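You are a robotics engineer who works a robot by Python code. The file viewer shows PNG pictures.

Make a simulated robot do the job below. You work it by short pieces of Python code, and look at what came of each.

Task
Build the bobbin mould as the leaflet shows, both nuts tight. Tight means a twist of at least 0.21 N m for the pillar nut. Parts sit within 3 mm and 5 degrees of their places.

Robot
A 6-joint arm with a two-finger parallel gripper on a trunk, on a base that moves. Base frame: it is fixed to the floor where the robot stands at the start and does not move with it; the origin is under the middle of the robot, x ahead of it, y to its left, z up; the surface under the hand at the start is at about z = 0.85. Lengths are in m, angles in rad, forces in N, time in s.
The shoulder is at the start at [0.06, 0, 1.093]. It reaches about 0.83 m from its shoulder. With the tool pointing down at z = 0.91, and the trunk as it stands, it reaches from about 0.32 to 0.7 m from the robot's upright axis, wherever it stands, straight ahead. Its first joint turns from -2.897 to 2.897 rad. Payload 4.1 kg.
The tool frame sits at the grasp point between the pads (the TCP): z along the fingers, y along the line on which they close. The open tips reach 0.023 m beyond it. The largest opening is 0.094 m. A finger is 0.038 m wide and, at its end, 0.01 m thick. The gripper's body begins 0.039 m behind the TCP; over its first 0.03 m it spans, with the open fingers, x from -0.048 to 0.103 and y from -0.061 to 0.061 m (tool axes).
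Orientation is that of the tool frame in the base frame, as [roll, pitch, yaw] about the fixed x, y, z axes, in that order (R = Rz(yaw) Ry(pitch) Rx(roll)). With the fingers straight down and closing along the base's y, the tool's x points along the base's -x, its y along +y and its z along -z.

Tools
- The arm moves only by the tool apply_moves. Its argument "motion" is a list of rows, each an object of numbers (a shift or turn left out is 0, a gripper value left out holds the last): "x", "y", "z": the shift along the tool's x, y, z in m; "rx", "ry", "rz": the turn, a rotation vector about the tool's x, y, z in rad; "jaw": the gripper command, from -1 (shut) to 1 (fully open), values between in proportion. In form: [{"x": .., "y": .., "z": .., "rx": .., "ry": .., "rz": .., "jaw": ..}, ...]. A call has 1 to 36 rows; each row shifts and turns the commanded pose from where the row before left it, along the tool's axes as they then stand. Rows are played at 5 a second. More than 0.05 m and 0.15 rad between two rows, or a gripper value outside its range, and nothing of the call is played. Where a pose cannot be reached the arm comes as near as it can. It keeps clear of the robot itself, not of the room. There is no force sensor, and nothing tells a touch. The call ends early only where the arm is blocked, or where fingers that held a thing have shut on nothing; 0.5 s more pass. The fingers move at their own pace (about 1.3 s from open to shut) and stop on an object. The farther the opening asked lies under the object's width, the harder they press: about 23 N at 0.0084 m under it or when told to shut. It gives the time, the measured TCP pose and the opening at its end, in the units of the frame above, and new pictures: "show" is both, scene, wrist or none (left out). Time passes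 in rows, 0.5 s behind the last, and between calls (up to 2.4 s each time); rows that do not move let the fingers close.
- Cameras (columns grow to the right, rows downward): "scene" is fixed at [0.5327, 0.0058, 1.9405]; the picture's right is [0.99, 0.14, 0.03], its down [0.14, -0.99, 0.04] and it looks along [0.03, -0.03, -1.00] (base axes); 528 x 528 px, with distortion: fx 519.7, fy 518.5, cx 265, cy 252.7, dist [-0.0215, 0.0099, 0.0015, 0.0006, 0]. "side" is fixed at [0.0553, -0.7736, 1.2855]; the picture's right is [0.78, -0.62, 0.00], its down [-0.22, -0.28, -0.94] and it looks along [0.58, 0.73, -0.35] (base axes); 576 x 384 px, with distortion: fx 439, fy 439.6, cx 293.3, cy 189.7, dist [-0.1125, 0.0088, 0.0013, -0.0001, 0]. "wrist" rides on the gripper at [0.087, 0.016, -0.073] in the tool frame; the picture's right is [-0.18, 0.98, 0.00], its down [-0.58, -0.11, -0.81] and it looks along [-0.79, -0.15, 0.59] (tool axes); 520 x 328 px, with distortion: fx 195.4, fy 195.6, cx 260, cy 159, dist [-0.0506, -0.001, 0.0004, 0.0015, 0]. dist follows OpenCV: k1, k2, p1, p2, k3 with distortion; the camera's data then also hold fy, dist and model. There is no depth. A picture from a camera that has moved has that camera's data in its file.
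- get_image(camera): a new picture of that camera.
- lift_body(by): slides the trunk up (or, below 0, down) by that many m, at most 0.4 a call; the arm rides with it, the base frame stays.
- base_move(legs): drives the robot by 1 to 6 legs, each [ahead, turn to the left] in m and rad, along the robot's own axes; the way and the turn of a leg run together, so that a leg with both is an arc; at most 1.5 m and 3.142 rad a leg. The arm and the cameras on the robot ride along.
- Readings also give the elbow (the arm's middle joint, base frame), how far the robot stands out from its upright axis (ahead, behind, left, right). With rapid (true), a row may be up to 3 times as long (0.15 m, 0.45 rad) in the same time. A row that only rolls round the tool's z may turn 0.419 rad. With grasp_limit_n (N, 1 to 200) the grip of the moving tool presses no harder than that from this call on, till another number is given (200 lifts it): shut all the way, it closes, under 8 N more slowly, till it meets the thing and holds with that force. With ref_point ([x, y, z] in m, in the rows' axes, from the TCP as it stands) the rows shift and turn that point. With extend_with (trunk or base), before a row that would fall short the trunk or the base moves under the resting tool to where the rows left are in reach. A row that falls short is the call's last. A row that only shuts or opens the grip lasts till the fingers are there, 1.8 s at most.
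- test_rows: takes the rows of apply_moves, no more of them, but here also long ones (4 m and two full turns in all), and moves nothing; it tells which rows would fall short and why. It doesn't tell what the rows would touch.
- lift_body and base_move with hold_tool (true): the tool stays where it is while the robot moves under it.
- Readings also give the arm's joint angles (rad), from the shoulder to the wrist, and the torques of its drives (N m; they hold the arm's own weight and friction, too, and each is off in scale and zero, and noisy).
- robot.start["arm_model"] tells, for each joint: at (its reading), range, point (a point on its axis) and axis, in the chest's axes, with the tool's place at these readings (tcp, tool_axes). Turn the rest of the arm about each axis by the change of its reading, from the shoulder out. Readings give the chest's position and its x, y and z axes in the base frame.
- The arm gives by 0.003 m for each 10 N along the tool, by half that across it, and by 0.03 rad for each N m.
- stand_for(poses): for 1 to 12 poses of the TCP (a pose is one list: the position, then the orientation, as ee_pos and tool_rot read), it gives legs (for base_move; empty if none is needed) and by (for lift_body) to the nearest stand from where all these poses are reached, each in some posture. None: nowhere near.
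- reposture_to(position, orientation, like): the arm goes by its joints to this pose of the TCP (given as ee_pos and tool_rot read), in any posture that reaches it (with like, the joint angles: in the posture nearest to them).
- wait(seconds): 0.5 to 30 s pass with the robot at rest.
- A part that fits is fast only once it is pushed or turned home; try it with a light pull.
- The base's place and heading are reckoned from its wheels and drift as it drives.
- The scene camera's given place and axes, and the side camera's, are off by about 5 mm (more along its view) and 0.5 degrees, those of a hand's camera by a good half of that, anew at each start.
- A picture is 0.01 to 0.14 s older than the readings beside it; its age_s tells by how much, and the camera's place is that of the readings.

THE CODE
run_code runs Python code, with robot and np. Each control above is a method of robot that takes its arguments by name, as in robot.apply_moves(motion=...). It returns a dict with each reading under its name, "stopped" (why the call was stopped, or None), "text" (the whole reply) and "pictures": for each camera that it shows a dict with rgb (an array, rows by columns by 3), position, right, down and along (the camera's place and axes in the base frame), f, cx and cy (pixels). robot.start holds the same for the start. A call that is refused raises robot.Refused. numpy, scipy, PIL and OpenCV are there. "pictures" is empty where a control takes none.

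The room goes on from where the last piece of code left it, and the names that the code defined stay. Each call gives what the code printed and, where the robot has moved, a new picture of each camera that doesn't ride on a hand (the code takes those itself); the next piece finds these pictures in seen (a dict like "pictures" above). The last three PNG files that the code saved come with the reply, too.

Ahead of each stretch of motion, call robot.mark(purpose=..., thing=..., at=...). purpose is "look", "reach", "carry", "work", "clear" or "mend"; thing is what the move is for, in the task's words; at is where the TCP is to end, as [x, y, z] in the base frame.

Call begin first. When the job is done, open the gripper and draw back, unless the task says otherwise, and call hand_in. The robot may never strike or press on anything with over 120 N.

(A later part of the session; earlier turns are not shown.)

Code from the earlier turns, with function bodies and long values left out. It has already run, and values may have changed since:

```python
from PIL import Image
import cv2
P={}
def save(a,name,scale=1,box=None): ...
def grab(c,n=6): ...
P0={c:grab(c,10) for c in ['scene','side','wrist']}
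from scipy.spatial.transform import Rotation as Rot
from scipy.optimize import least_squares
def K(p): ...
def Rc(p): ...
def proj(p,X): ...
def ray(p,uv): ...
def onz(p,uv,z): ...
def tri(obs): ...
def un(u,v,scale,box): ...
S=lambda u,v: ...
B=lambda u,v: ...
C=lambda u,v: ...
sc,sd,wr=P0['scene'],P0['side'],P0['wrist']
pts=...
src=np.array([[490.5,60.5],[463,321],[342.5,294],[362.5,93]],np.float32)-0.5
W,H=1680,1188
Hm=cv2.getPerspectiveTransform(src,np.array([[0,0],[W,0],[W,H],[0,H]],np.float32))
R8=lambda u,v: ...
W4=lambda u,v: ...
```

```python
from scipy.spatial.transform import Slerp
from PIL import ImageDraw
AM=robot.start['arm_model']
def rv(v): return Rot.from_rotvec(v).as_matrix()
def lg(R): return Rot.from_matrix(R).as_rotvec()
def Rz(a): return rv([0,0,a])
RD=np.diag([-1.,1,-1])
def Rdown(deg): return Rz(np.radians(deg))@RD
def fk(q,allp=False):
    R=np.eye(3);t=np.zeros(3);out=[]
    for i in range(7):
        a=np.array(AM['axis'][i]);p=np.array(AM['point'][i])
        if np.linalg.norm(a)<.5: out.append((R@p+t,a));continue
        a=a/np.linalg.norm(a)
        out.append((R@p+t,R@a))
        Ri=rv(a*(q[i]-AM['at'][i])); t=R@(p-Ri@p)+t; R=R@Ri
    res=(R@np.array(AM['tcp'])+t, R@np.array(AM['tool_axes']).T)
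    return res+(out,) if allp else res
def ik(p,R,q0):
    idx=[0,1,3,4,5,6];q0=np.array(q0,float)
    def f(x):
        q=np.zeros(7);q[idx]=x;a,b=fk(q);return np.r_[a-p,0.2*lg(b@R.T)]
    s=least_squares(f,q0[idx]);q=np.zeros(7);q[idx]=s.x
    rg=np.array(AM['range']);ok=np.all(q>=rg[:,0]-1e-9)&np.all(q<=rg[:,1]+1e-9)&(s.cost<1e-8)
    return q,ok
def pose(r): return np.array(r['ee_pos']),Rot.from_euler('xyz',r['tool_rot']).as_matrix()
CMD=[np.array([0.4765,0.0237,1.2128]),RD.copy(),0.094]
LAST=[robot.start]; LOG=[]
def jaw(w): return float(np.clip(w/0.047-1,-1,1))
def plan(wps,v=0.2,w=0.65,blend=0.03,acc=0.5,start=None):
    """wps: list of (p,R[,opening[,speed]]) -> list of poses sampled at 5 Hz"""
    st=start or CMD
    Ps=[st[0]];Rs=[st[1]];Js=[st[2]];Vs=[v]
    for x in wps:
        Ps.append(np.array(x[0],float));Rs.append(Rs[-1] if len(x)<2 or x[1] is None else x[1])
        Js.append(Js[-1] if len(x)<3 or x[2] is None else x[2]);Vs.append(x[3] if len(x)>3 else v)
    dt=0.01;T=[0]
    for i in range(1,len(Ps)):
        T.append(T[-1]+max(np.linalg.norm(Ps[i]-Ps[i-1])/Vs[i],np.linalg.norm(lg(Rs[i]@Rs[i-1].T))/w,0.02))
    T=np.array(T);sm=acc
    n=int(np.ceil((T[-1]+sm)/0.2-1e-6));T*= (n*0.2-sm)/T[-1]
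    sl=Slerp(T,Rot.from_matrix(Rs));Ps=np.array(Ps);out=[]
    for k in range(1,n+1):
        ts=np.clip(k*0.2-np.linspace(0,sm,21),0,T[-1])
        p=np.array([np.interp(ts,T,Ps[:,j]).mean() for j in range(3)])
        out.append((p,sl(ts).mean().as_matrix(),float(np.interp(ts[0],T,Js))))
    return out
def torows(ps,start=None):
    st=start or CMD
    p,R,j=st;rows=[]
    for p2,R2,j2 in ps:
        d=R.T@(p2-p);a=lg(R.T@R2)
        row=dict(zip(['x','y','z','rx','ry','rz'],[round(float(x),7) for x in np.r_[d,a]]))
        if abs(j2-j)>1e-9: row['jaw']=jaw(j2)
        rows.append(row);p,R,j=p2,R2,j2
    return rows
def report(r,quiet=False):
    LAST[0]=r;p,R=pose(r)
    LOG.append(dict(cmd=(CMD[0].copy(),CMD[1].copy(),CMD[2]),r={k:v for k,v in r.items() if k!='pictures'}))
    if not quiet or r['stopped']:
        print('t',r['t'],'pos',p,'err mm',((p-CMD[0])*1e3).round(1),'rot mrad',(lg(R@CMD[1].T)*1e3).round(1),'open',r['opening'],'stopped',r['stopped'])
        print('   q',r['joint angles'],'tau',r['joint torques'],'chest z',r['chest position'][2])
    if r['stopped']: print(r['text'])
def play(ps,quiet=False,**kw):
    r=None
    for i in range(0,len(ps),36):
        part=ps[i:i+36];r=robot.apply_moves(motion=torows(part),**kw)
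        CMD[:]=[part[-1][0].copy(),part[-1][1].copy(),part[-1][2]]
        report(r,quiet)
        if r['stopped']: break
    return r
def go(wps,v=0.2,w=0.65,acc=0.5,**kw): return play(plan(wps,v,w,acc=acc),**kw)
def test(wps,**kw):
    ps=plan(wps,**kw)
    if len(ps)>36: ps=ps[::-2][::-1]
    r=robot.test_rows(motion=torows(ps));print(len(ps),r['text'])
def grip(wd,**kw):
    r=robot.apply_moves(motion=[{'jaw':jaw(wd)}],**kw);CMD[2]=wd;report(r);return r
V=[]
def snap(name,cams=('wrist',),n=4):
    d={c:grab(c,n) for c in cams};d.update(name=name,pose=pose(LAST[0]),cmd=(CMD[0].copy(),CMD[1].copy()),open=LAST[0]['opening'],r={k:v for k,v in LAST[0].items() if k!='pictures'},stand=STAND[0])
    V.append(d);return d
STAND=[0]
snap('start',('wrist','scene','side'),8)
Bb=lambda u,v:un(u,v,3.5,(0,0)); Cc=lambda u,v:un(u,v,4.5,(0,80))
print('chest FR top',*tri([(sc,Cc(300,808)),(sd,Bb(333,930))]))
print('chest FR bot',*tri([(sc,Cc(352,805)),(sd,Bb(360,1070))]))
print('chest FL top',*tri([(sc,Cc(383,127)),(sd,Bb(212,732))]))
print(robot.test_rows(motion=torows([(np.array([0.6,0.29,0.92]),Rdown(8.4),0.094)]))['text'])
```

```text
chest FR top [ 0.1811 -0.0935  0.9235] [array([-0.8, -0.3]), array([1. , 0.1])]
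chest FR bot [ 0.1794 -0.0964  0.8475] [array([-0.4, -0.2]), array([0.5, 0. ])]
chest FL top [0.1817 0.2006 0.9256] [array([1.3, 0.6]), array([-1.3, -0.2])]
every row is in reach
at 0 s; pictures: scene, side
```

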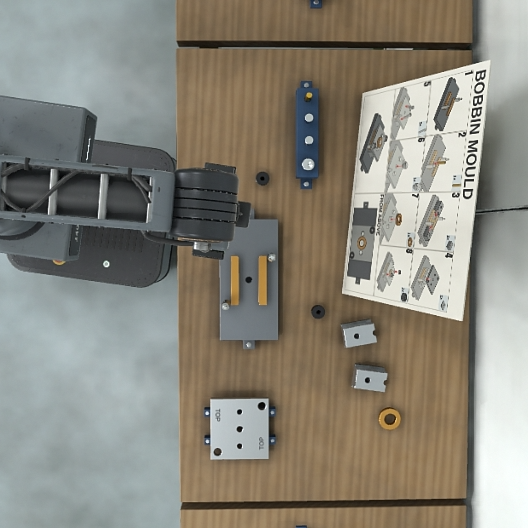

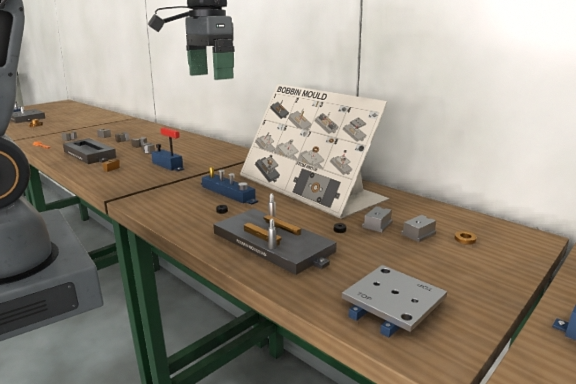

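```python
robot.mark(purpose='reach',thing='core pin',at=[0.597,0.288,0.917])
go([((0.555,0.19,1.05),Rdown(5.5),0.07)])
d=snap('way1',('wrist','scene','side'))
save(d['wrist']['rgb'],'a.png',3)
go([((0.597,0.288,0.96),Rdown(8.4),0.04)])
d=snap('core_pre',('wrist','scene','side'))
save(d['wrist']['rgb'],'b.png',3)
```

```text
t 2.5 pos [0.5536 0.1892 1.0513] err mm [-1.4 -0.8  1.3] rot mrad [ 0.8 -1.9  1.6] open 0.0689 stopped None
   q [-0.367, 0.595, 0.0, 1.393, 0.0, 1.15, 0.269] tau [0.98, -22.8, 1.07, -9.8, 0.21, -0.04, 0.0] chest z 1.0927
t 4.0 pos [0.5959 0.2902 0.9588] err mm [-1.1  2.2 -1.2] rot mrad [-3.6  6.6 -3. ] open 0.0404 stopped None
   q [-0.496, 1.011, 0.0, 0.939, -0.002, 1.196, 0.353] tau [0.72, -27.64, 1.26, -9.81, 0.23, -0.05, 0.0] chest z 1.0928
at 4 s; pictures: scene, side, a.png, b.png
```

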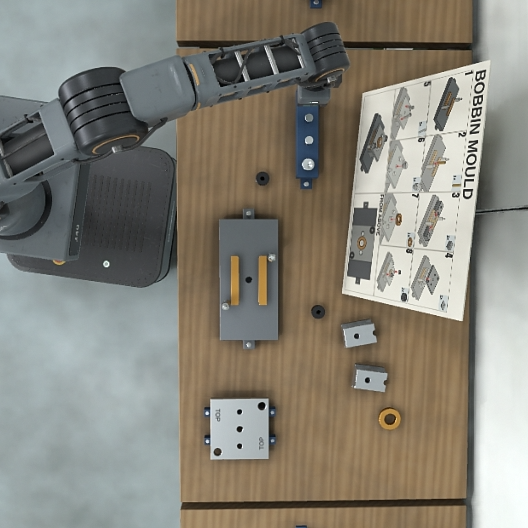

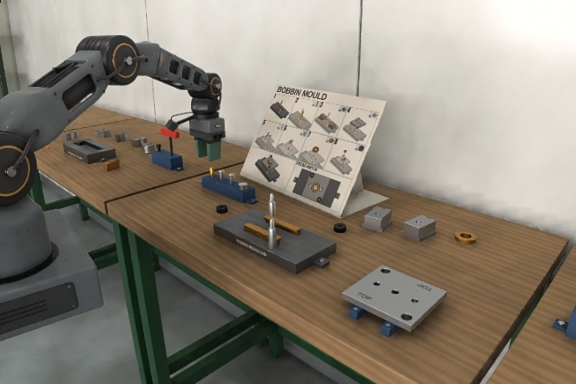

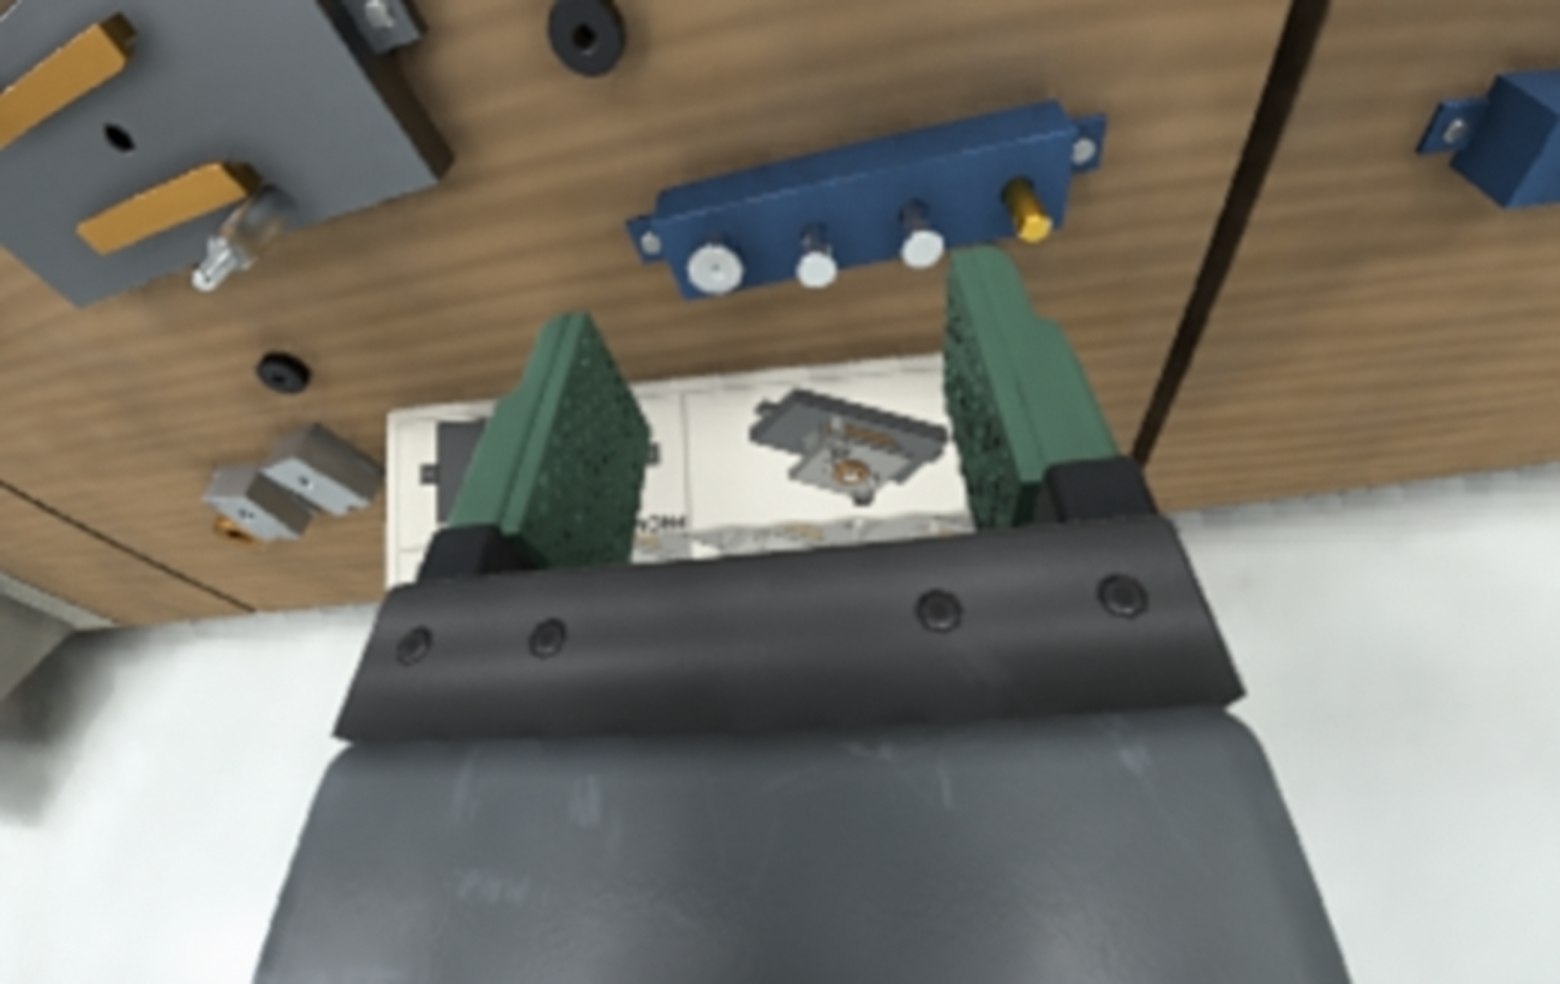

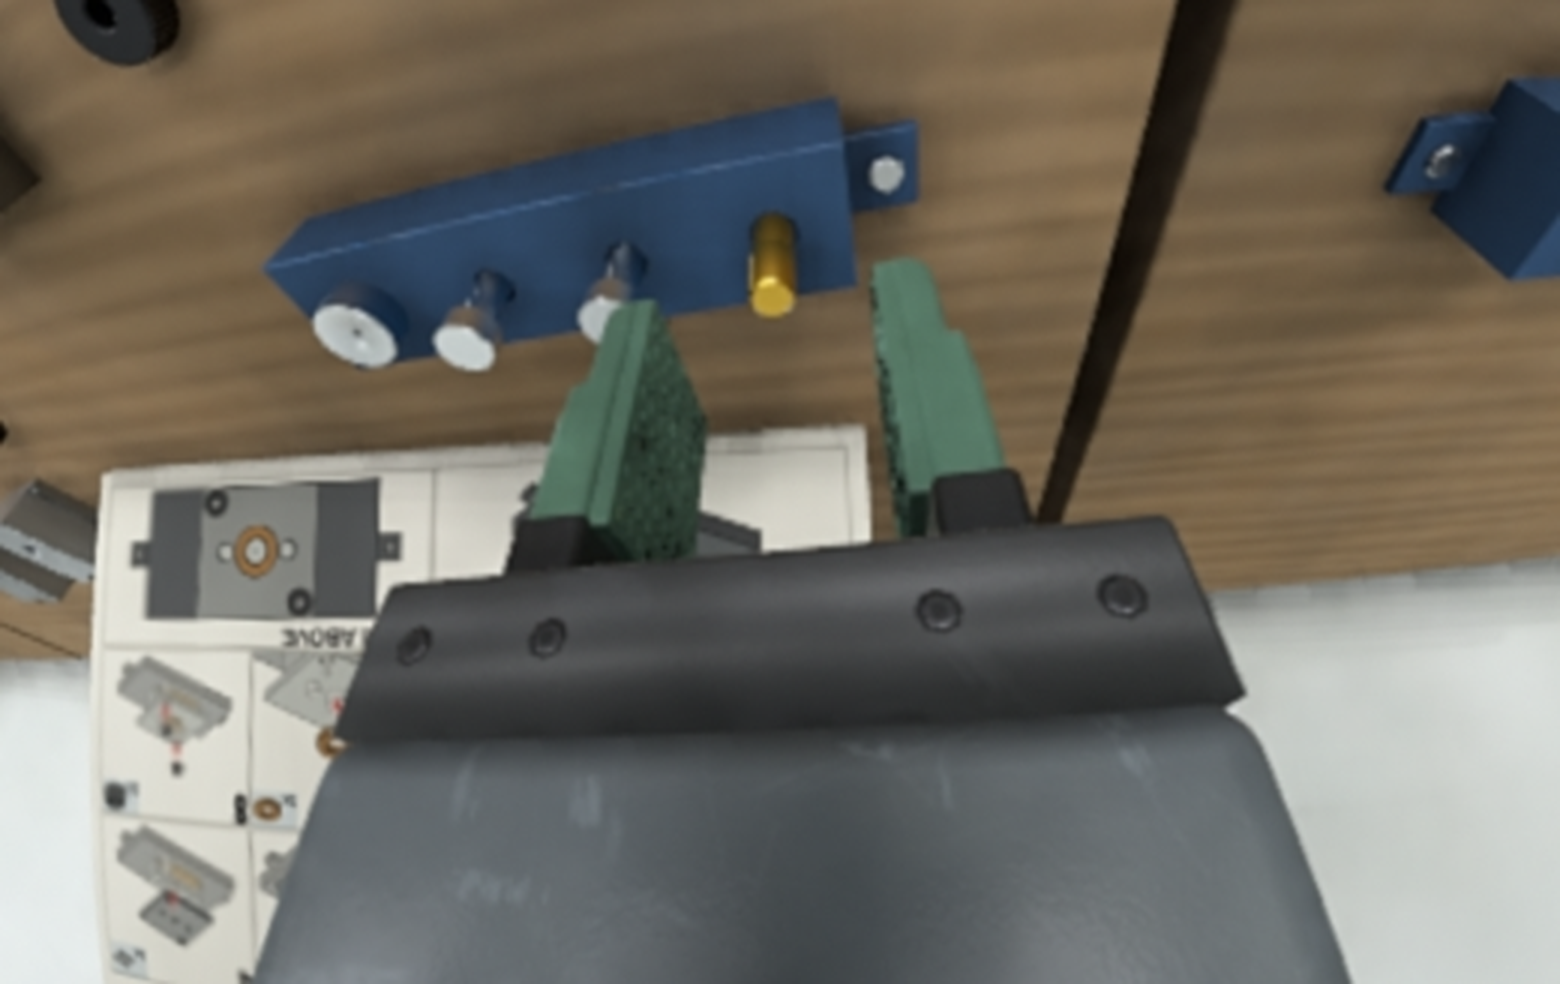

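```python
from scipy.ndimage import map_coordinates, gaussian_filter
class Par(dict):
    log=None
    def __getitem__(s,k):
        if s.log is not None: s.log.add(k)
        return dict.__getitem__(s,k)
Q=Par();PR={}
def par(k,m,s,reset=False):
    PR[k]=(m,s)
    if k not in Q or reset: Q[k]=m
def par6(k,sp,sr):
    for i in range(6): par(f'{k}{i}',0.,sp if i<3 else sr)
def g6(k): return np.array([Q[f'{k}{i}'] for i in range(6)])
def rvf(v): return cv2.Rodrigues(np.array(v,float))[0]
def Rzf(a):
    c,s=np.cos(a),np.sin(a);return np.array([[c,-s,0],[s,c,0],[0,0,1]])
par6('scene',.007,.009);par6('side',.007,.009);par6('wrist',.003,.005)
# nominal wrist extrinsics
Ws=[];Wr=[]
for d in V:
    p,R=d['pose'];Ws.append(R.T@(d['wrist']['position']-p));Wr.append(Rc(d['wrist'])@R)
print(np.array(Ws));WT=np.mean(Ws,0);WR=Rot.from_matrix(Wr).mean().as_matrix();print(WR)
def regview(i):
    par6(f'v{i}_',.0005,.0012);par(f'v{i}_o',V[i]['open'],.0005)
def standT(s):
    if s==0: return np.eye(3),np.zeros(3)
    R=Rzf(Q[f'st{s}_a']);c=np.array([.54,-.09,0]);return R,c-R@c+np.array([Q[f'st{s}_x'],Q[f'st{s}_y'],0])
def tool(i):
    d=V[i];e=g6(f'v{i}_')
    if 'Rt' not in d: d['Rt']=Rc(d['wrist']).T@WR
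    Rs,ts=standT(d['stand'])
    return Rs@(d['pose'][0]+e[:3])+ts,Rs@rvf(e[3:])@d['Rt']
def cam(i,c):
    p=V[i][c];e=g6(c)
    if c=='wrist':
        t,R=tool(i);pos=t+R@(WT+e[:3]);M=rvf(e[3:])@WR@R.T
    else:
        p=P0[c]
        if 'M' not in p: p['M']=Rc(p)
        pos=p['position']+e[:3];M=rvf(e[3:])@p['M']
    return dict(position=pos,right=M[0],down=M[1],along=M[2],f=p['f'],fy=p['fy'],cx=p['cx'],cy=p['cy'],dist=p['dist'],M=M)
def Rc(p):
    if 'M' in p: return p['M']
    M=np.array([p['right'],p['down'],p['along']],float)
    U,s,Vt=np.linalg.svd(M); return U@Vt
PRIM={}  # name -> (type, func(i)->(R,t,scale))
def X3(name,i,loc):
    R,t,s=PRIM[name][1](i);return t+(np.atleast_2d(loc)*s)@R.T
G={}
def gres(g):
    return ((proj(cam(g['i'],g['c']),X3(g['p'],g['i'],g['loc']))-g['uv'])*g['n']).sum(1)
def addpt(i,c,name,loc,uv,sig=.5):
    G[(i,c,name,'pt',tuple(loc))]=dict(i=i,c=c,p=name,loc=np.array([loc,loc],float),uv=np.array([uv,uv]),n=np.eye(2),sig=sig,hub=2*sig)
COV={}
def solve(it=5,free=None,views=None,verbose=True):
    keys=[k for k in Q if PR[k][1]>0 and (free is None or free(k))];ix={k:j for j,k in enumerate(keys)}
    for _ in range(it):
        H=np.diag([1/PR[k][1]**2 for k in keys]);b=np.array([(PR[k][0]-Q[k])/PR[k][1]**2 for k in keys]);rs=[]
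        for g in G.values():
            if views is not None and g['i'] not in views: continue
            Q.log=set();r=gres(g);ks=[k for k in Q.log if k in ix];Q.log=None;rs.append(r)
            if not ks: continue
            J=np.zeros((len(r),len(ks)))
            for j,k in enumerate(ks):
                o=Q[k];Q[k]=o+1e-6;J[:,j]=(gres(g)-r)/1e-6;Q[k]=o
            w=1/(1+(r/g['hub'])**2)**(.5 if len(r)==2 else 1)/g['sig']**2
            ii=[ix[k] for k in ks];H[np.ix_(ii,ii)]+=J.T@(J*w[:,None]);b[ii]-=J.T@(w*r)
        dx=np.linalg.solve(H,b)
        for k,x in zip(keys,dx): Q[k]+=x
    COV.update(zip(keys,np.sqrt(np.diag(np.linalg.inv(H)))))
    if verbose: print('n',len(np.concatenate(rs)),'median abs res',np.median(np.abs(np.concatenate(rs))).round(3))
def show(*pre):
    for p in pre: print(', '.join(f'{k}={Q[k]*1e3:.1f}({COV.get(k,0)*1e3:.1f})' for k in Q if k.startswith(p)))
def frame(k): return lambda i:(Rzf(Q[k+'_a']),np.array([Q[k+'_x'],Q[k+'_y'],Q['tz']]))
def val(x): return x() if callable(x) else Q[x] if isinstance(x,str) else x
def box(name,fr,f):
    def fn(i):
        R,t=fr(i);lo,hi=[np.array(a,float) for a in f(i)];return R,t+R@((lo+hi)/2),np.abs(hi-lo)/2
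    PRIM[name]=('box',fn)
def cyl(name,fr,f,typ='cyl'):
    def fn(i):
        R,t=fr(i);x,y,z0,z1,r=f(i);return R,t+R@np.array([x,y,(z0+z1)/2]),np.array([r,r,(z1-z0)/2])
    PRIM[name]=(typ,fn)
def freept(name,p,s=.02):
    for j in range(3): par(f'{name}_{j}',p[j],s)
    PRIM[name]=('pt',lambda i:(np.eye(3),np.array([Q[f'{name}_{j}'] for j in range(3)]),np.zeros(3)))
def pose2(k,x,y,a,sa=.05): par(k+'_x',x,.02);par(k+'_y',y,.02);par(k+'_a',np.radians(a),sa)
par('tz',.85,.003)
pose2('m',.535,-.093,8.4)
for k,m in dict(m_hu=.06,m_hv=.125,m_h=.022,m_ri=.021,m_ro=.037,m_rv=.05,m_rh=.037,m_rl=.031,m_pu=.046,m_pv=.048,m_pr=.008,m_ph=.068,m_sr=.005,m_sh=.086,m_hr=.006).items(): par(k,m,.004)
FM=frame('m')
box('base',FM,lambda i:((-Q['m_hu'],-Q['m_hv'],0),(Q['m_hu'],Q['m_hv'],Q['m_h'])))
cyl('mhole',FM,lambda i:(0,0,Q['m_h'],Q['m_h'],Q['m_hr']),'circ')
for n,s in (('n',-1),('f',1)):
    box('rail'+n,FM,lambda i,s=s:((s*Q['m_ri'],-Q['m_rv'],Q['m_rl']),(s*Q['m_ro'],Q['m_rv'],Q['m_rh'])))
    box('railb'+n,FM,lambda i,s=s:((s*(Q['m_ri']+.005),-Q['m_rv'],Q['m_h']),(s*Q['m_ro'],Q['m_rv'],Q['m_rl'])))
    cyl('pil'+n,FM,lambda i,s=s:(s*Q['m_pu'],s*Q['m_pv'],Q['m_h'],Q['m_ph'],Q['m_pr']))
    cyl('stud'+n,FM,lambda i,s=s:(s*Q['m_pu'],s*Q['m_pv'],Q['m_ph'],Q['m_sh'],Q['m_sr']))
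pose2('r',.608,.222,8.4);FR=frame('r')
for k,m in dict(r_hu=.022,r_hv=.09,r_h=.033,r_p=.045,core_h=.058,core_r=.005,ap_h=.06,ap_r=.0085,ap_t=.005,ap_sr=.005,bush_h=.043,bush_r=.0125).items(): par(k,m,.004)
box('rack',FR,lambda i:((-Q['r_hu'],-Q['r_hv'],0),(Q['r_hu'],Q['r_hv'],Q['r_h'])))
for k in ['core','ap1','ap2','bush']: par(k+'_du',0,.0005);par(k+'_dv',0,.0005)
cyl('core',FR,lambda i:(Q['core_du'],1.5*Q['r_p']+Q['core_dv'],Q['r_h'],Q['core_h'],Q['core_r']))
for k,s in (('ap1',.5),('ap2',-.5)):
    cyl(k,FR,lambda i,k=k,s=s:(Q[k+'_du'],s*Q['r_p']+Q[k+'_dv'],Q['ap_h']-Q['ap_t'],Q['ap_h'],Q['ap_r']))
    cyl(k+'s',FR,lambda i,k=k,s=s:(Q[k+'_du'],s*Q['r_p']+Q[k+'_dv'],Q['r_h'],Q['ap_h']-Q['ap_t'],Q['ap_sr']))
cyl('bush',FR,lambda i:(Q['bush_du'],-1.5*Q['r_p']+Q['bush_dv'],Q['r_h'],Q['bush_h'],Q['bush_r']))
par('nut_r',.014,.002);par('nut_h',.012,.003)
for k,x,y in (('nut1',.688,-.14),('nut2',.532,.117)):
    pose2(k,x,y,0,0);cyl(k,frame(k),lambda i:(0,0,0,Q['nut_h'],Q['nut_r']))
pose2('tp',.56,-.404,8.4);FT=frame('tp')
for k,m in dict(tp_hu=.06,tp_hv=.064,tp_z=.014,tp_t=.012,tp_hr=.008,tp_cr=.006,tp_av=.036,tp_ar=.005).items(): par(k,m,.004)
def platemodel(k,fr):
    box(k,fr,lambda i:((-Q['tp_hu'],-Q['tp_hv'],0),(Q['tp_hu'],Q['tp_hv'],Q['tp_t'])))
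    cyl(k+'c',fr,lambda i:(0,0,Q['tp_t'],Q['tp_t'],Q['tp_cr']),'circ')
    for n,s in (('n',-1),('f',1)):
        cyl(k+'h'+n,fr,lambda i,s=s:(s*Q['m_pu'],s*Q['m_pv'],Q['tp_t'],Q['tp_t'],Q['tp_hr']),'circ')
        cyl(k+'a'+n,fr,lambda i,s=s:(0,s*Q['tp_av'],Q['tp_t'],Q['tp_t'],Q['tp_ar']),'circ')
    return [k,k+'c',k+'hn',k+'hf',k+'an',k+'af']
PLATE=platemodel('top',lambda i:(FT(i)[0],FT(i)[1]+[0,0,Q['tp_z']]))
freept('s1h',(.77,-.177,.881));freept('s2h',(.807,-.265,.881));freept('ringc',(.874,-.347,.858))
FTool=lambda i:tool(i)[::-1]
par('f_w',.019,.0003);par('f_z',.023,.0003);par('f_o',0,.0005)
for n,s in (('m',-1),('p',1)):
    box('fin'+n,FTool,lambda i,s=s:((-Q['f_w'],s*(Q[f'v{i}_o']/2+Q['f_o']),-.03),(Q['f_w'],s*(Q[f'v{i}_o']/2+.0105),Q['f_z'])))
    box('finb'+n,FTool,lambda i,s=s:((-Q['f_w'],s*(Q[f'v{i}_o']/2+.005),-.04),(Q['f_w'],s*(Q[f'v{i}_o']/2+.015),.002)))
box('body',FTool,lambda i:((-.03,-.048,-.12),(.027,.048,-.038)))
for i in range(3): regview(i)
TOP=(0,0,1)
mp={'base_nr':('base',(-1,-1,1)),'base_fr':('base',(1,-1,1)),'base_fl':('base',(1,1,1)),'pil_n':('studn',TOP),'pil_f':('studf',TOP),'top_nl':('top',(-1,1,1)),'top_fl':('top',(1,1,1)),'top_fr':('top',(1,-1,1)),'top_nr':('top',(-1,-1,1)),'top_c':('topc',TOP),'top_hf':('tophf',TOP),'top_hn':('tophn',TOP),'top_al':('topaf',TOP),'top_ar':('topan',TOP),'ring':('ringc',TOP),'nut1':('nut1',TOP),'s1h':('s1h',TOP),'s2h':('s2h',TOP),'rail_n_l':('railn',(-1,1,1)),'rail_f_r':('railf',(1,-1,1))}
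for k,(a,b) in pts.items(): addpt(0,'scene',*mp[k],a);addpt(0,'side',*mp[k],b)
for k,(a,b,c) in {'core':(R8(514,201),B(149,90),W4(1473,196)),'ap1':(R8(512,382),B(219,109),W4(1375,221)),'ap2':(R8(512,561),B(289,134),W4(1281,246)),'bush':(R8(505,754),B(371,202),W4(1178,256)),'nut2':(R8(139,868),B(224,362),W4(1098,61))}.items():
    addpt(0,'scene',k,TOP,a);addpt(0,'side',k,TOP,b);addpt(0,'wrist',k,TOP,c)
for n,l,uv in [('mhole',TOP,(667,164)),('base',(-1,-1,1),(390,139)),('base',(1,-1,1),(543,338)),('base',(1,1,1),(942,193)),('nut1',TOP,(693,406)),('topc',TOP,(204,330)),('tophf',TOP,(321,367)),('tophn',TOP,(82,294)),('s1h',TOP,(684,525))]: addpt(0,'wrist',n,l,W4(*uv))
W3=lambda u,v:un(u,v,3,(0,0))
for n,l,uv in [('core',TOP,(1034,228)),('ap1',TOP,(923,248)),('ap2',TOP,(817,269)),('bush',TOP,(715,268)),('nut2',TOP,(583,36)),('mhole',TOP,(118,137)),('base',(1,1,1),(437,181)),('base',(1,1,-1),(454,160)),('nut1',TOP,(281,375)),('s1h',TOP,(305,482)),('s2h',TOP,(247,512)),('rack',(-1,-1,1),(656,213)),('rack',(1,-1,1),(686,299))]: addpt(1,'wrist',n,l,W3(*uv),.7)
for n,l,uv in [('core',TOP,(772,296)),('ap2',TOP,(464,346)),('bush',TOP,(356,333)),('rack',(-1,1,1),(843,140)),('rack',(1,1,1),(857,286)),('rack',(-1,-1,1),(265,268)),('rack',(-1,1,-1),(834,99)),('rack',(-1,-1,-1),(309,217)),('nut2',TOP,(100,14)),('finm',(1,1,1),(655,300)),('finm',(-1,1,1),(706,420)),('finp',(1,-1,1),(873,264))]: addpt(2,'wrist',n,l,W3(*uv),.7)
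solve(12)
show('scene','side','wrist','tz','m_','r_','core','ap','bush','nut','tp','v0','v1','v2')
```

```text
[[ 0.0867  0.0161 -0.0725]
 [ 0.0883  0.0167 -0.0708]
 [ 0.0875  0.0163 -0.0731]]
[[-0.1846  0.9828 -0.0001]
 [-0.581  -0.1092 -0.8065]
 [-0.7927 -0.1488  0.5912]]
n 178 median abs res 0.141
scene0=2.5(4.7), scene1=-7.3(4.3), scene2=-1.5(2.7), scene3=0.2(3.9), scene4=5.2(4.5), scene5=-3.1(2.9)
side0=-1.0(3.4), side1=-0.1(3.5), side2=3.3(3.5), side3=7.2(3.1), side4=-2.4(3.0), side5=1.5(3.4)
wrist0=-2.5(1.1), wrist1=-0.0(0.4), wrist2=-1.1(1.3), wrist3=4.4(2.8), wrist4=-2.6(2.6), wrist5=0.3(2.3)
tz=850.0(1.6)
m_x=537.0(1.5), m_y=-95.0(1.1), m_a=145.0(4.1), m_hu=59.7(0.4), m_hv=124.2(0.5), m_h=22.3(1.0), m_ri=21.0(4.0), m_ro=35.6(0.6), m_rv=49.8(0.6), m_rh=37.0(1.2), m_rl=31.0(4.0), m_pu=45.8(0.4), m_pv=47.7(0.4), m_pr=8.0(4.0), m_ph=68.0(4.0), m_sr=5.0(4.0), m_sh=85.3(1.2), m_hr=6.0(4.0)
r_x=612.2(1.3), r_y=221.2(0.6), r_a=142.1(4.1), r_hu=22.2(0.4), r_hv=89.6(0.5), r_h=27.8(0.9), r_p=44.8(0.3)
core_h=56.4(1.1), core_r=5.0(4.0), core_du=0.2(0.4), core_dv=0.0(0.4)
ap_h=56.9(0.9), ap_r=8.5(4.0), ap_t=5.0(4.0), ap_sr=5.0(4.0), ap1_du=0.1(0.4), ap1_dv=0.1(0.4), ap2_du=-0.0(0.4), ap2_dv=0.5(0.4)
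bush_h=40.5(1.0), bush_r=12.5(4.0), bush_du=0.1(0.4), bush_dv=-0.1(0.4)
nut_r=14.0(2.0), nut_h=10.8(0.9), nut1_x=689.4(1.9), nut1_y=-142.4(1.4), nut1_a=0.0(0.0), nut2_x=535.1(1.3), nut2_y=116.2(0.8), nut2_a=0.0(0.0)
tp_x=561.4(2.2), tp_y=-404.4(1.9), tp_a=143.6(4.8), tp_hu=60.3(0.5), tp_hv=63.8(0.4), tp_z=15.0(2.9), tp_t=13.0(2.9), tp_hr=8.0(4.0), tp_cr=6.0(4.0), tp_av=36.2(0.5), tp_ar=5.0(4.0)
v0_0=0.1(0.5), v0_1=-0.2(0.5), v0_2=0.1(0.5), v0_3=-0.5(1.1), v0_4=-0.4(1.1), v0_5=0.0(1.1), v0_o=94.0(0.5)
v1_0=-0.2(0.4), v1_1=0.3(0.4), v1_2=-0.5(0.4), v1_3=0.6(1.1), v1_4=0.2(1.1), v1_5=0.2(1.1), v1_o=68.9(0.5)
v2_0=0.1(0.4), v2_1=-0.1(0.5), v2_2=0.4(0.5), v2_3=-0.0(1.2), v2_4=0.0(1.2), v2_5=-0.2(1.2), v2_o=40.8(0.5)
at 4 s; pictures: none, as the robot has not moved
```

```python
for k in range(3):
    r=robot.get_image(camera='wrist');print(r['text']);print({k:v for k,v in r['pictures']['wrist'].items() if k in('position','along','right')})
print({k:v for k,v in V[2]['wrist'].items() if k in('position','along','right')})
print(np.abs(r['pictures']['wrist']['rgb'].astype(float)-V[2]['wrist']['rgb']).mean())
```

```text
taken
{'position': array([0.5074, 0.2941, 1.0325]), 'right': array([ 0.0429,  0.9991, -0.0035]), 'along': array([ 0.8031, -0.0366, -0.5946])}
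taken
{'position': array([0.5074, 0.2941, 1.0325]), 'right': array([ 0.0429,  0.9991, -0.0035]), 'along': array([ 0.8031, -0.0366, -0.5946])}
taken
{'position': array([0.5074, 0.2941, 1.0325]), 'right': array([ 0.0429,  0.9991, -0.0035]), 'along': array([ 0.8031, -0.0366, -0.5946])}
{'position': array([0.5074, 0.2941, 1.0325]), 'right': array([ 0.0429,  0.9991, -0.0035]), 'along': array([ 0.8031, -0.0366, -0.5946])}
8.150707473420889
at 4 s; pictures: none, as the robot has not moved
```

```python
WT=np.array([0.0867,0.01625,-0.0726])
def toolread(p):
    R=Rc(p).T@WR;return p['position']-R@WT,R
for d in V: d['pose_mv']=d['pose'];d['pose']=toolread(d['wrist'])
ims=[robot.get_image(camera='wrist')['pictures']['wrist']['rgb'].astype(float) for k in range(4)]
print([a.mean().round(1) for a in ims],V[2]['wrist']['rgb'].mean(),np.abs(ims[0]-ims[1]).mean())
def snap(name,cams=('wrist','scene','side'),n=4):
    d={c:grab(c,n if c=='wrist' else 2) for c in cams};d.update(name=name,pose=toolread(d['wrist']),pose_mv=pose(LAST[0]),cmd=(CMD[0].copy(),CMD[1].copy()),open=LAST[0]['opening'],r={k:v for k,v in LAST[0].items() if k!='pictures'},stand=STAND[0])
    V.append(d);regview(len(V)-1)
    print('view',len(V)-1,name,'rest',d['pose'][0],'err',((d['pose'][0]-CMD[0])*1e3).round(1),(lg(d['pose'][1]@CMD[1].T)*1e3).round(1))
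    return len(V)-1
def occluded(C0,X,i,names,margin=0.0):
    occ=np.zeros(len(X),bool)
    for n in names:
        typ,f=PRIM[n]
        if typ not in('box','cyl'): continue
        R,t,s=f(i);s=np.abs(s)+margin
        if np.any(s<=0): continue
        o=(C0-t)@R/s;dd=(X-C0)@R/s;dd=np.where(np.abs(dd)<1e-12,1e-12,dd)
        t1=(-1-o)/dd;t2=(1-o)/dd;lo=np.minimum(t1,t2);hi=np.maximum(t1,t2)
        if typ=='box': a,b=lo.max(1),hi.min(1)
        else:
            A=(dd[:,:2]**2).sum(1);Bq=dd[:,:2]@o[:2];Cq=o[:2]@o[:2]-1;D=Bq*Bq-A*Cq;sq=np.sqrt(np.maximum(D,0))
            a=np.maximum((-Bq-sq)/A,lo[:,2]);b=np.where(D>0,np.minimum((-Bq+sq)/A,hi[:,2]),-9)
        occ|=(a<b)&(a<1)&(b>0)
    return occ
def samples(name,i,cm,step=2.0,only=None):
    typ,f=PRIM[name];R,t,s=f(i);o=(cm['position']-t)@R;out=[]
    def line(a,b,tag):
        a=np.array(a,float);b=np.array(b,float);L=np.linalg.norm((a-b)*s)*cm['f']/np.linalg.norm(t+R@(s*(a+b)/2)-cm['position'])
        if L<3: return
        n=max(int(L/step),1);m=min(1.5/L,.45);ts=np.linspace(m,1-m,n) if n>1 else np.array([.5])
        out.append((a+np.outer(ts,b-a),np.tile(b-a,(n,1)),tag))
    if typ=='box':
        for ax in range(3):
            j,k=[x for x in range(3) if x!=ax]
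            for sj in(-1,1):
                for sk in(-1,1):
                    if o[j]*sj>s[j] or o[k]*sk>s[k]:
                        a=np.zeros(3);a[j]=sj;a[k]=sk;tag=''.join('-0+'[int(x)+1] for x in a);b=a.copy();a[ax]=-1;b[ax]=1;line(a,b,tag)
    elif typ in('cyl','circ'):
        L=2*np.pi*s[0]*cm['f']/np.linalg.norm(o);n=max(int(L/step*1.3),10);an=np.arange(n)*2*np.pi/n
        for sz in ((1,-1) if typ=='cyl' else (1,)):
            vis=(o[2]*sz>s[2])|(np.cos(an)*o[0]+np.sin(an)*o[1]>s[0])|(typ=='circ');a=an[vis]
            if len(a): out.append((np.c_[np.cos(a),np.sin(a),sz+0*a],np.c_[-np.sin(a),np.cos(a),0*a],'top' if sz>0 else 'bot'))
        rho=np.hypot(o[0],o[1])
        if typ=='cyl' and rho>s[0]:
            for sg in(-1,1):
                a=np.arctan2(o[1],o[0])+sg*np.arccos(s[0]/rho);line((np.cos(a),np.sin(a),-1),(np.cos(a),np.sin(a),1),'sil')
    out=[x for x in out if only is None or x[2] in only]
    if not out: return np.zeros((0,3)),np.zeros((0,3))
    return np.vstack([x[0] for x in out]),np.vstack([x[1] for x in out])
HAND=['finm','finp','finbm','finbp','body']
def visible(name,i,c,occ,step=2.0,only=None,handm=.0015):
    cm=cam(i,c);loc,tan=samples(name,i,cm,step,only)
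    if not len(loc): return loc,np.zeros((0,2)),np.zeros((0,2))
    X=X3(name,i,loc);Y=(X-cm['position'])@cm['M'].T;uv=proj(cm,X);tv=proj(cm,X3(name,i,loc+1e-4*tan))-uv
    n=np.c_[-tv[:,1],tv[:,0]];n/=np.linalg.norm(n,axis=1)[:,None]+1e-15
    H,W=V[i][c]['rgb'].shape[:2]
    ok=(Y[:,2]>.01)&(np.hypot(Y[:,0],Y[:,1])<2.1*Y[:,2])&(uv[:,0]>2)&(uv[:,0]<W-3)&(uv[:,1]>2)&(uv[:,1]<H-3)
    ok&=~occluded(cm['position'],X,i,[x for x in occ if x!=name and x not in HAND],-1e-4)
    if name not in HAND: ok&=~occluded(cm['position'],X,i,HAND,handm)
    else: ok&=~occluded(cm['position'],X,i,[x for x in HAND if x!=name],-1e-4)
    return loc[ok],uv[ok],n[ok]
ONLY={'finm':['++0','0++','-+0','+0+'],'finp':['+-0','+0+'],'railn':['0-+','0++','-0+','+0+'],'railf':['0-+','0++','-0+','+0+'],'studn':['sil'],'studf':['sil'],'piln':['sil'],'pilf':['sil'],'core':['sil','top'],'ap1s':['sil'],'ap2s':['sil'],'ap1':['top'],'ap2':['top'],'bush':['top'],'railbn':[],'railbf':[]}
def assoc(i,c,names,occ=None,rng=2.0,thr=4,sig=.5,only=None,handm=.0015,mask=None):
    im=V[i][c]['rgb'].astype(float);occ=names if occ is None else occ
    for name in names:
        G.pop((i,c,name,'e'),None)
        loc,uv,n=visible(name,i,c,occ,only=only or ONLY.get(name),handm=handm)
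        if not len(loc): continue
        ds=np.arange(-rng-1,rng+1.01,.1);tv=np.c_[n[:,1],-n[:,0]];prof=0
        for o in(-.7,0,.7):
            pp=uv[:,None]+ds[None,:,None]*n[:,None]+o*tv[:,None]
            prof=prof+np.stack([map_coordinates(im[...,k],[pp[...,1],pp[...,0]],order=1,mode='nearest') for k in range(3)],-1)/3
        gr=np.linalg.norm(gaussian_filter(prof,(0,5,0),order=(0,1,0),mode='nearest'),axis=2)*10/1.73
        pk=(gr[:,1:-1]>gr[:,:-2])&(gr[:,1:-1]>=gr[:,2:])&(np.abs(ds[1:-1])<=rng)&(gr[:,1:-1]>thr)
        score=np.where(pk,gr[:,1:-1]*np.exp(-.5*(ds[1:-1]/(rng*.8))**2),0);j=score.argmax(1);ok=score.max(1)>0
        if mask is not None: ok&=mask(uv)
        if ok.sum()<3: continue
        G[(i,c,name,'e')]=dict(i=i,c=c,p=name,loc=loc[ok],uv=(uv+ds[1:-1][j][:,None]*n)[ok],n=n[ok],sig=sig*max(1,np.sqrt(ok.sum()/40)),hub=.5)
def overlay(i,c,names,fn,scale=3,bx=None,rot=False,meas=True,occ=None,allv=True):
    a=V[i][c]['rgb'];bx=bx or (0,0,a.shape[1],a.shape[0]);im=Image.fromarray(a).crop(bx);im=im.resize((int(im.width*scale),int(im.height*scale)),Image.BICUBIC);dr=ImageDraw.Draw(im)
    for name in names:
        if PRIM[name][0]=='pt': uv=proj(cam(i,c),X3(name,i,TOP))
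        else: _,uv,_=visible(name,i,c,names if occ is None else occ,step=6/scale,only=None if allv else ONLY.get(name),handm=-.0005)
        for u,v in (uv+.5-bx[:2])*scale: dr.ellipse([u-.8,v-.8,u+.8,v+.8],fill=(255,0,0))
        if meas and (i,c,name,'e') in G:
            for u,v in (G[(i,c,name,'e')]['uv']+.5-bx[:2])*scale: dr.ellipse([u-1,v-1,u+1,v+1],fill=(0,255,255))
    im.save(fn)
MOULD=['base','mhole','railn','railf','railbn','railbf','piln','pilf','studn','studf'];RACK=['rack','core','ap1','ap2','ap1s','ap2s','bush'];NUTS=['nut1','nut2'];FIN=['finm','finp']
for rng in(2,1.5,1.2):
    for i in range(3): assoc(i,'wrist',MOULD+RACK+NUTS+PLATE+FIN,rng=rng)
    for c in('scene','side'): assoc(2,c,MOULD+NUTS+PLATE,rng=rng);assoc(0,c,RACK,rng=rng)
    solve(4)
show('scene','side','wrist','tz','m_','r_','core','ap','bush','nut','tp','f_','v0','v1','v2')
overlay(2,'wrist',RACK+NUTS+FIN,'a.png',6,(70,20,340,190))
overlay(2,'side',MOULD+RACK+NUTS+FIN,'b.png',8,(180,130,350,285))
overlay(0,'wrist',MOULD+RACK+NUTS+PLATE+FIN,'c.png',4,(40,0,430,200))
```

```text
[np.float64(99.4), np.float64(101.0), np.float64(108.6), np.float64(111.0)] 105.98419129143214 1.6886257035647279
n 4310 median abs res 0.172
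n 4303 median abs res 0.174
n 4259 median abs res 0.184
scene0=4.2(3.1), scene1=-9.0(2.5), scene2=-1.0(1.8), scene3=-1.9(2.4), scene4=7.0(2.9), scene5=-1.4(1.4)
side0=-1.9(1.9), side1=-3.5(2.2), side2=1.3(1.8), side3=4.8(1.4), side4=-0.6(1.6), side5=-0.1(1.2)
wrist0=-2.7(0.6), wrist1=-0.1(0.2), wrist2=-0.0(0.8), wrist3=0.2(1.3), wrist4=-3.1(1.2), wrist5=0.7(0.9)
tz=848.8(1.0)
m_x=536.3(0.9), m_y=-95.1(0.6), m_a=146.0(1.7), m_hu=60.2(0.2), m_hv=125.1(0.3), m_h=22.2(0.3), m_ri=20.0(0.1), m_ro=36.3(0.1), m_rv=50.1(0.2), m_rh=37.0(0.3), m_rl=31.0(4.0), m_pu=46.0(0.1), m_pv=47.9(0.2), m_pr=7.6(0.1), m_ph=68.0(4.0), m_sr=4.1(0.1), m_sh=85.6(0.8), m_hr=5.8(0.2)
r_x=611.4(0.8), r_y=221.1(0.4), r_a=144.0(1.7), r_hu=22.3(0.1), r_hv=89.8(0.2), r_h=27.6(0.2), r_p=44.9(0.2)
core_h=57.6(0.4), core_r=5.5(0.1), core_du=0.3(0.2), core_dv=0.2(0.4)
ap_h=57.5(0.3), ap_r=8.2(0.1), ap_t=5.0(4.0), ap_sr=5.0(0.1), ap1_du=0.1(0.2), ap1_dv=0.7(0.2), ap2_du=0.1(0.2), ap2_dv=1.1(0.2)
bush_h=41.5(0.3), bush_r=12.1(0.1), bush_du=0.1(0.2), bush_dv=0.1(0.4)
nut_r=14.0(0.1), nut_h=10.8(0.2), nut1_x=689.6(1.0), nut1_y=-142.6(0.8), nut1_a=0.0(0.0), nut2_x=534.5(0.8), nut2_y=116.6(0.4), nut2_a=0.0(0.0)
tp_x=561.3(1.1), tp_y=-405.0(1.2), tp_a=146.4(2.3), tp_hu=60.6(0.2), tp_hv=64.0(0.2), tp_z=15.7(0.5), tp_t=10.8(0.4), tp_hr=7.8(0.1), tp_cr=5.5(0.2), tp_av=36.3(0.2), tp_ar=5.0(0.2)
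f_w=18.7(0.2), f_z=23.0(0.3), f_o=0.9(0.3)
v0_0=0.2(0.4), v0_1=0.2(0.4), v0_2=-0.0(0.4), v0_3=-0.9(0.9), v0_4=0.1(1.0), v0_5=-0.2(0.8), v0_o=94.1(0.4)
v1_0=0.2(0.3), v1_1=0.1(0.3), v1_2=0.5(0.3), v1_3=1.0(0.8), v1_4=-0.1(1.0), v1_5=-0.0(0.8), v1_o=69.2(0.3)
v2_0=-0.4(0.4), v2_1=-0.2(0.4), v2_2=-0.4(0.4), v2_3=0.0(1.0), v2_4=-0.0(1.1), v2_5=-0.1(0.9), v2_o=40.5(0.3)
at 4 s; pictures: a.png, b.png, c.png
```

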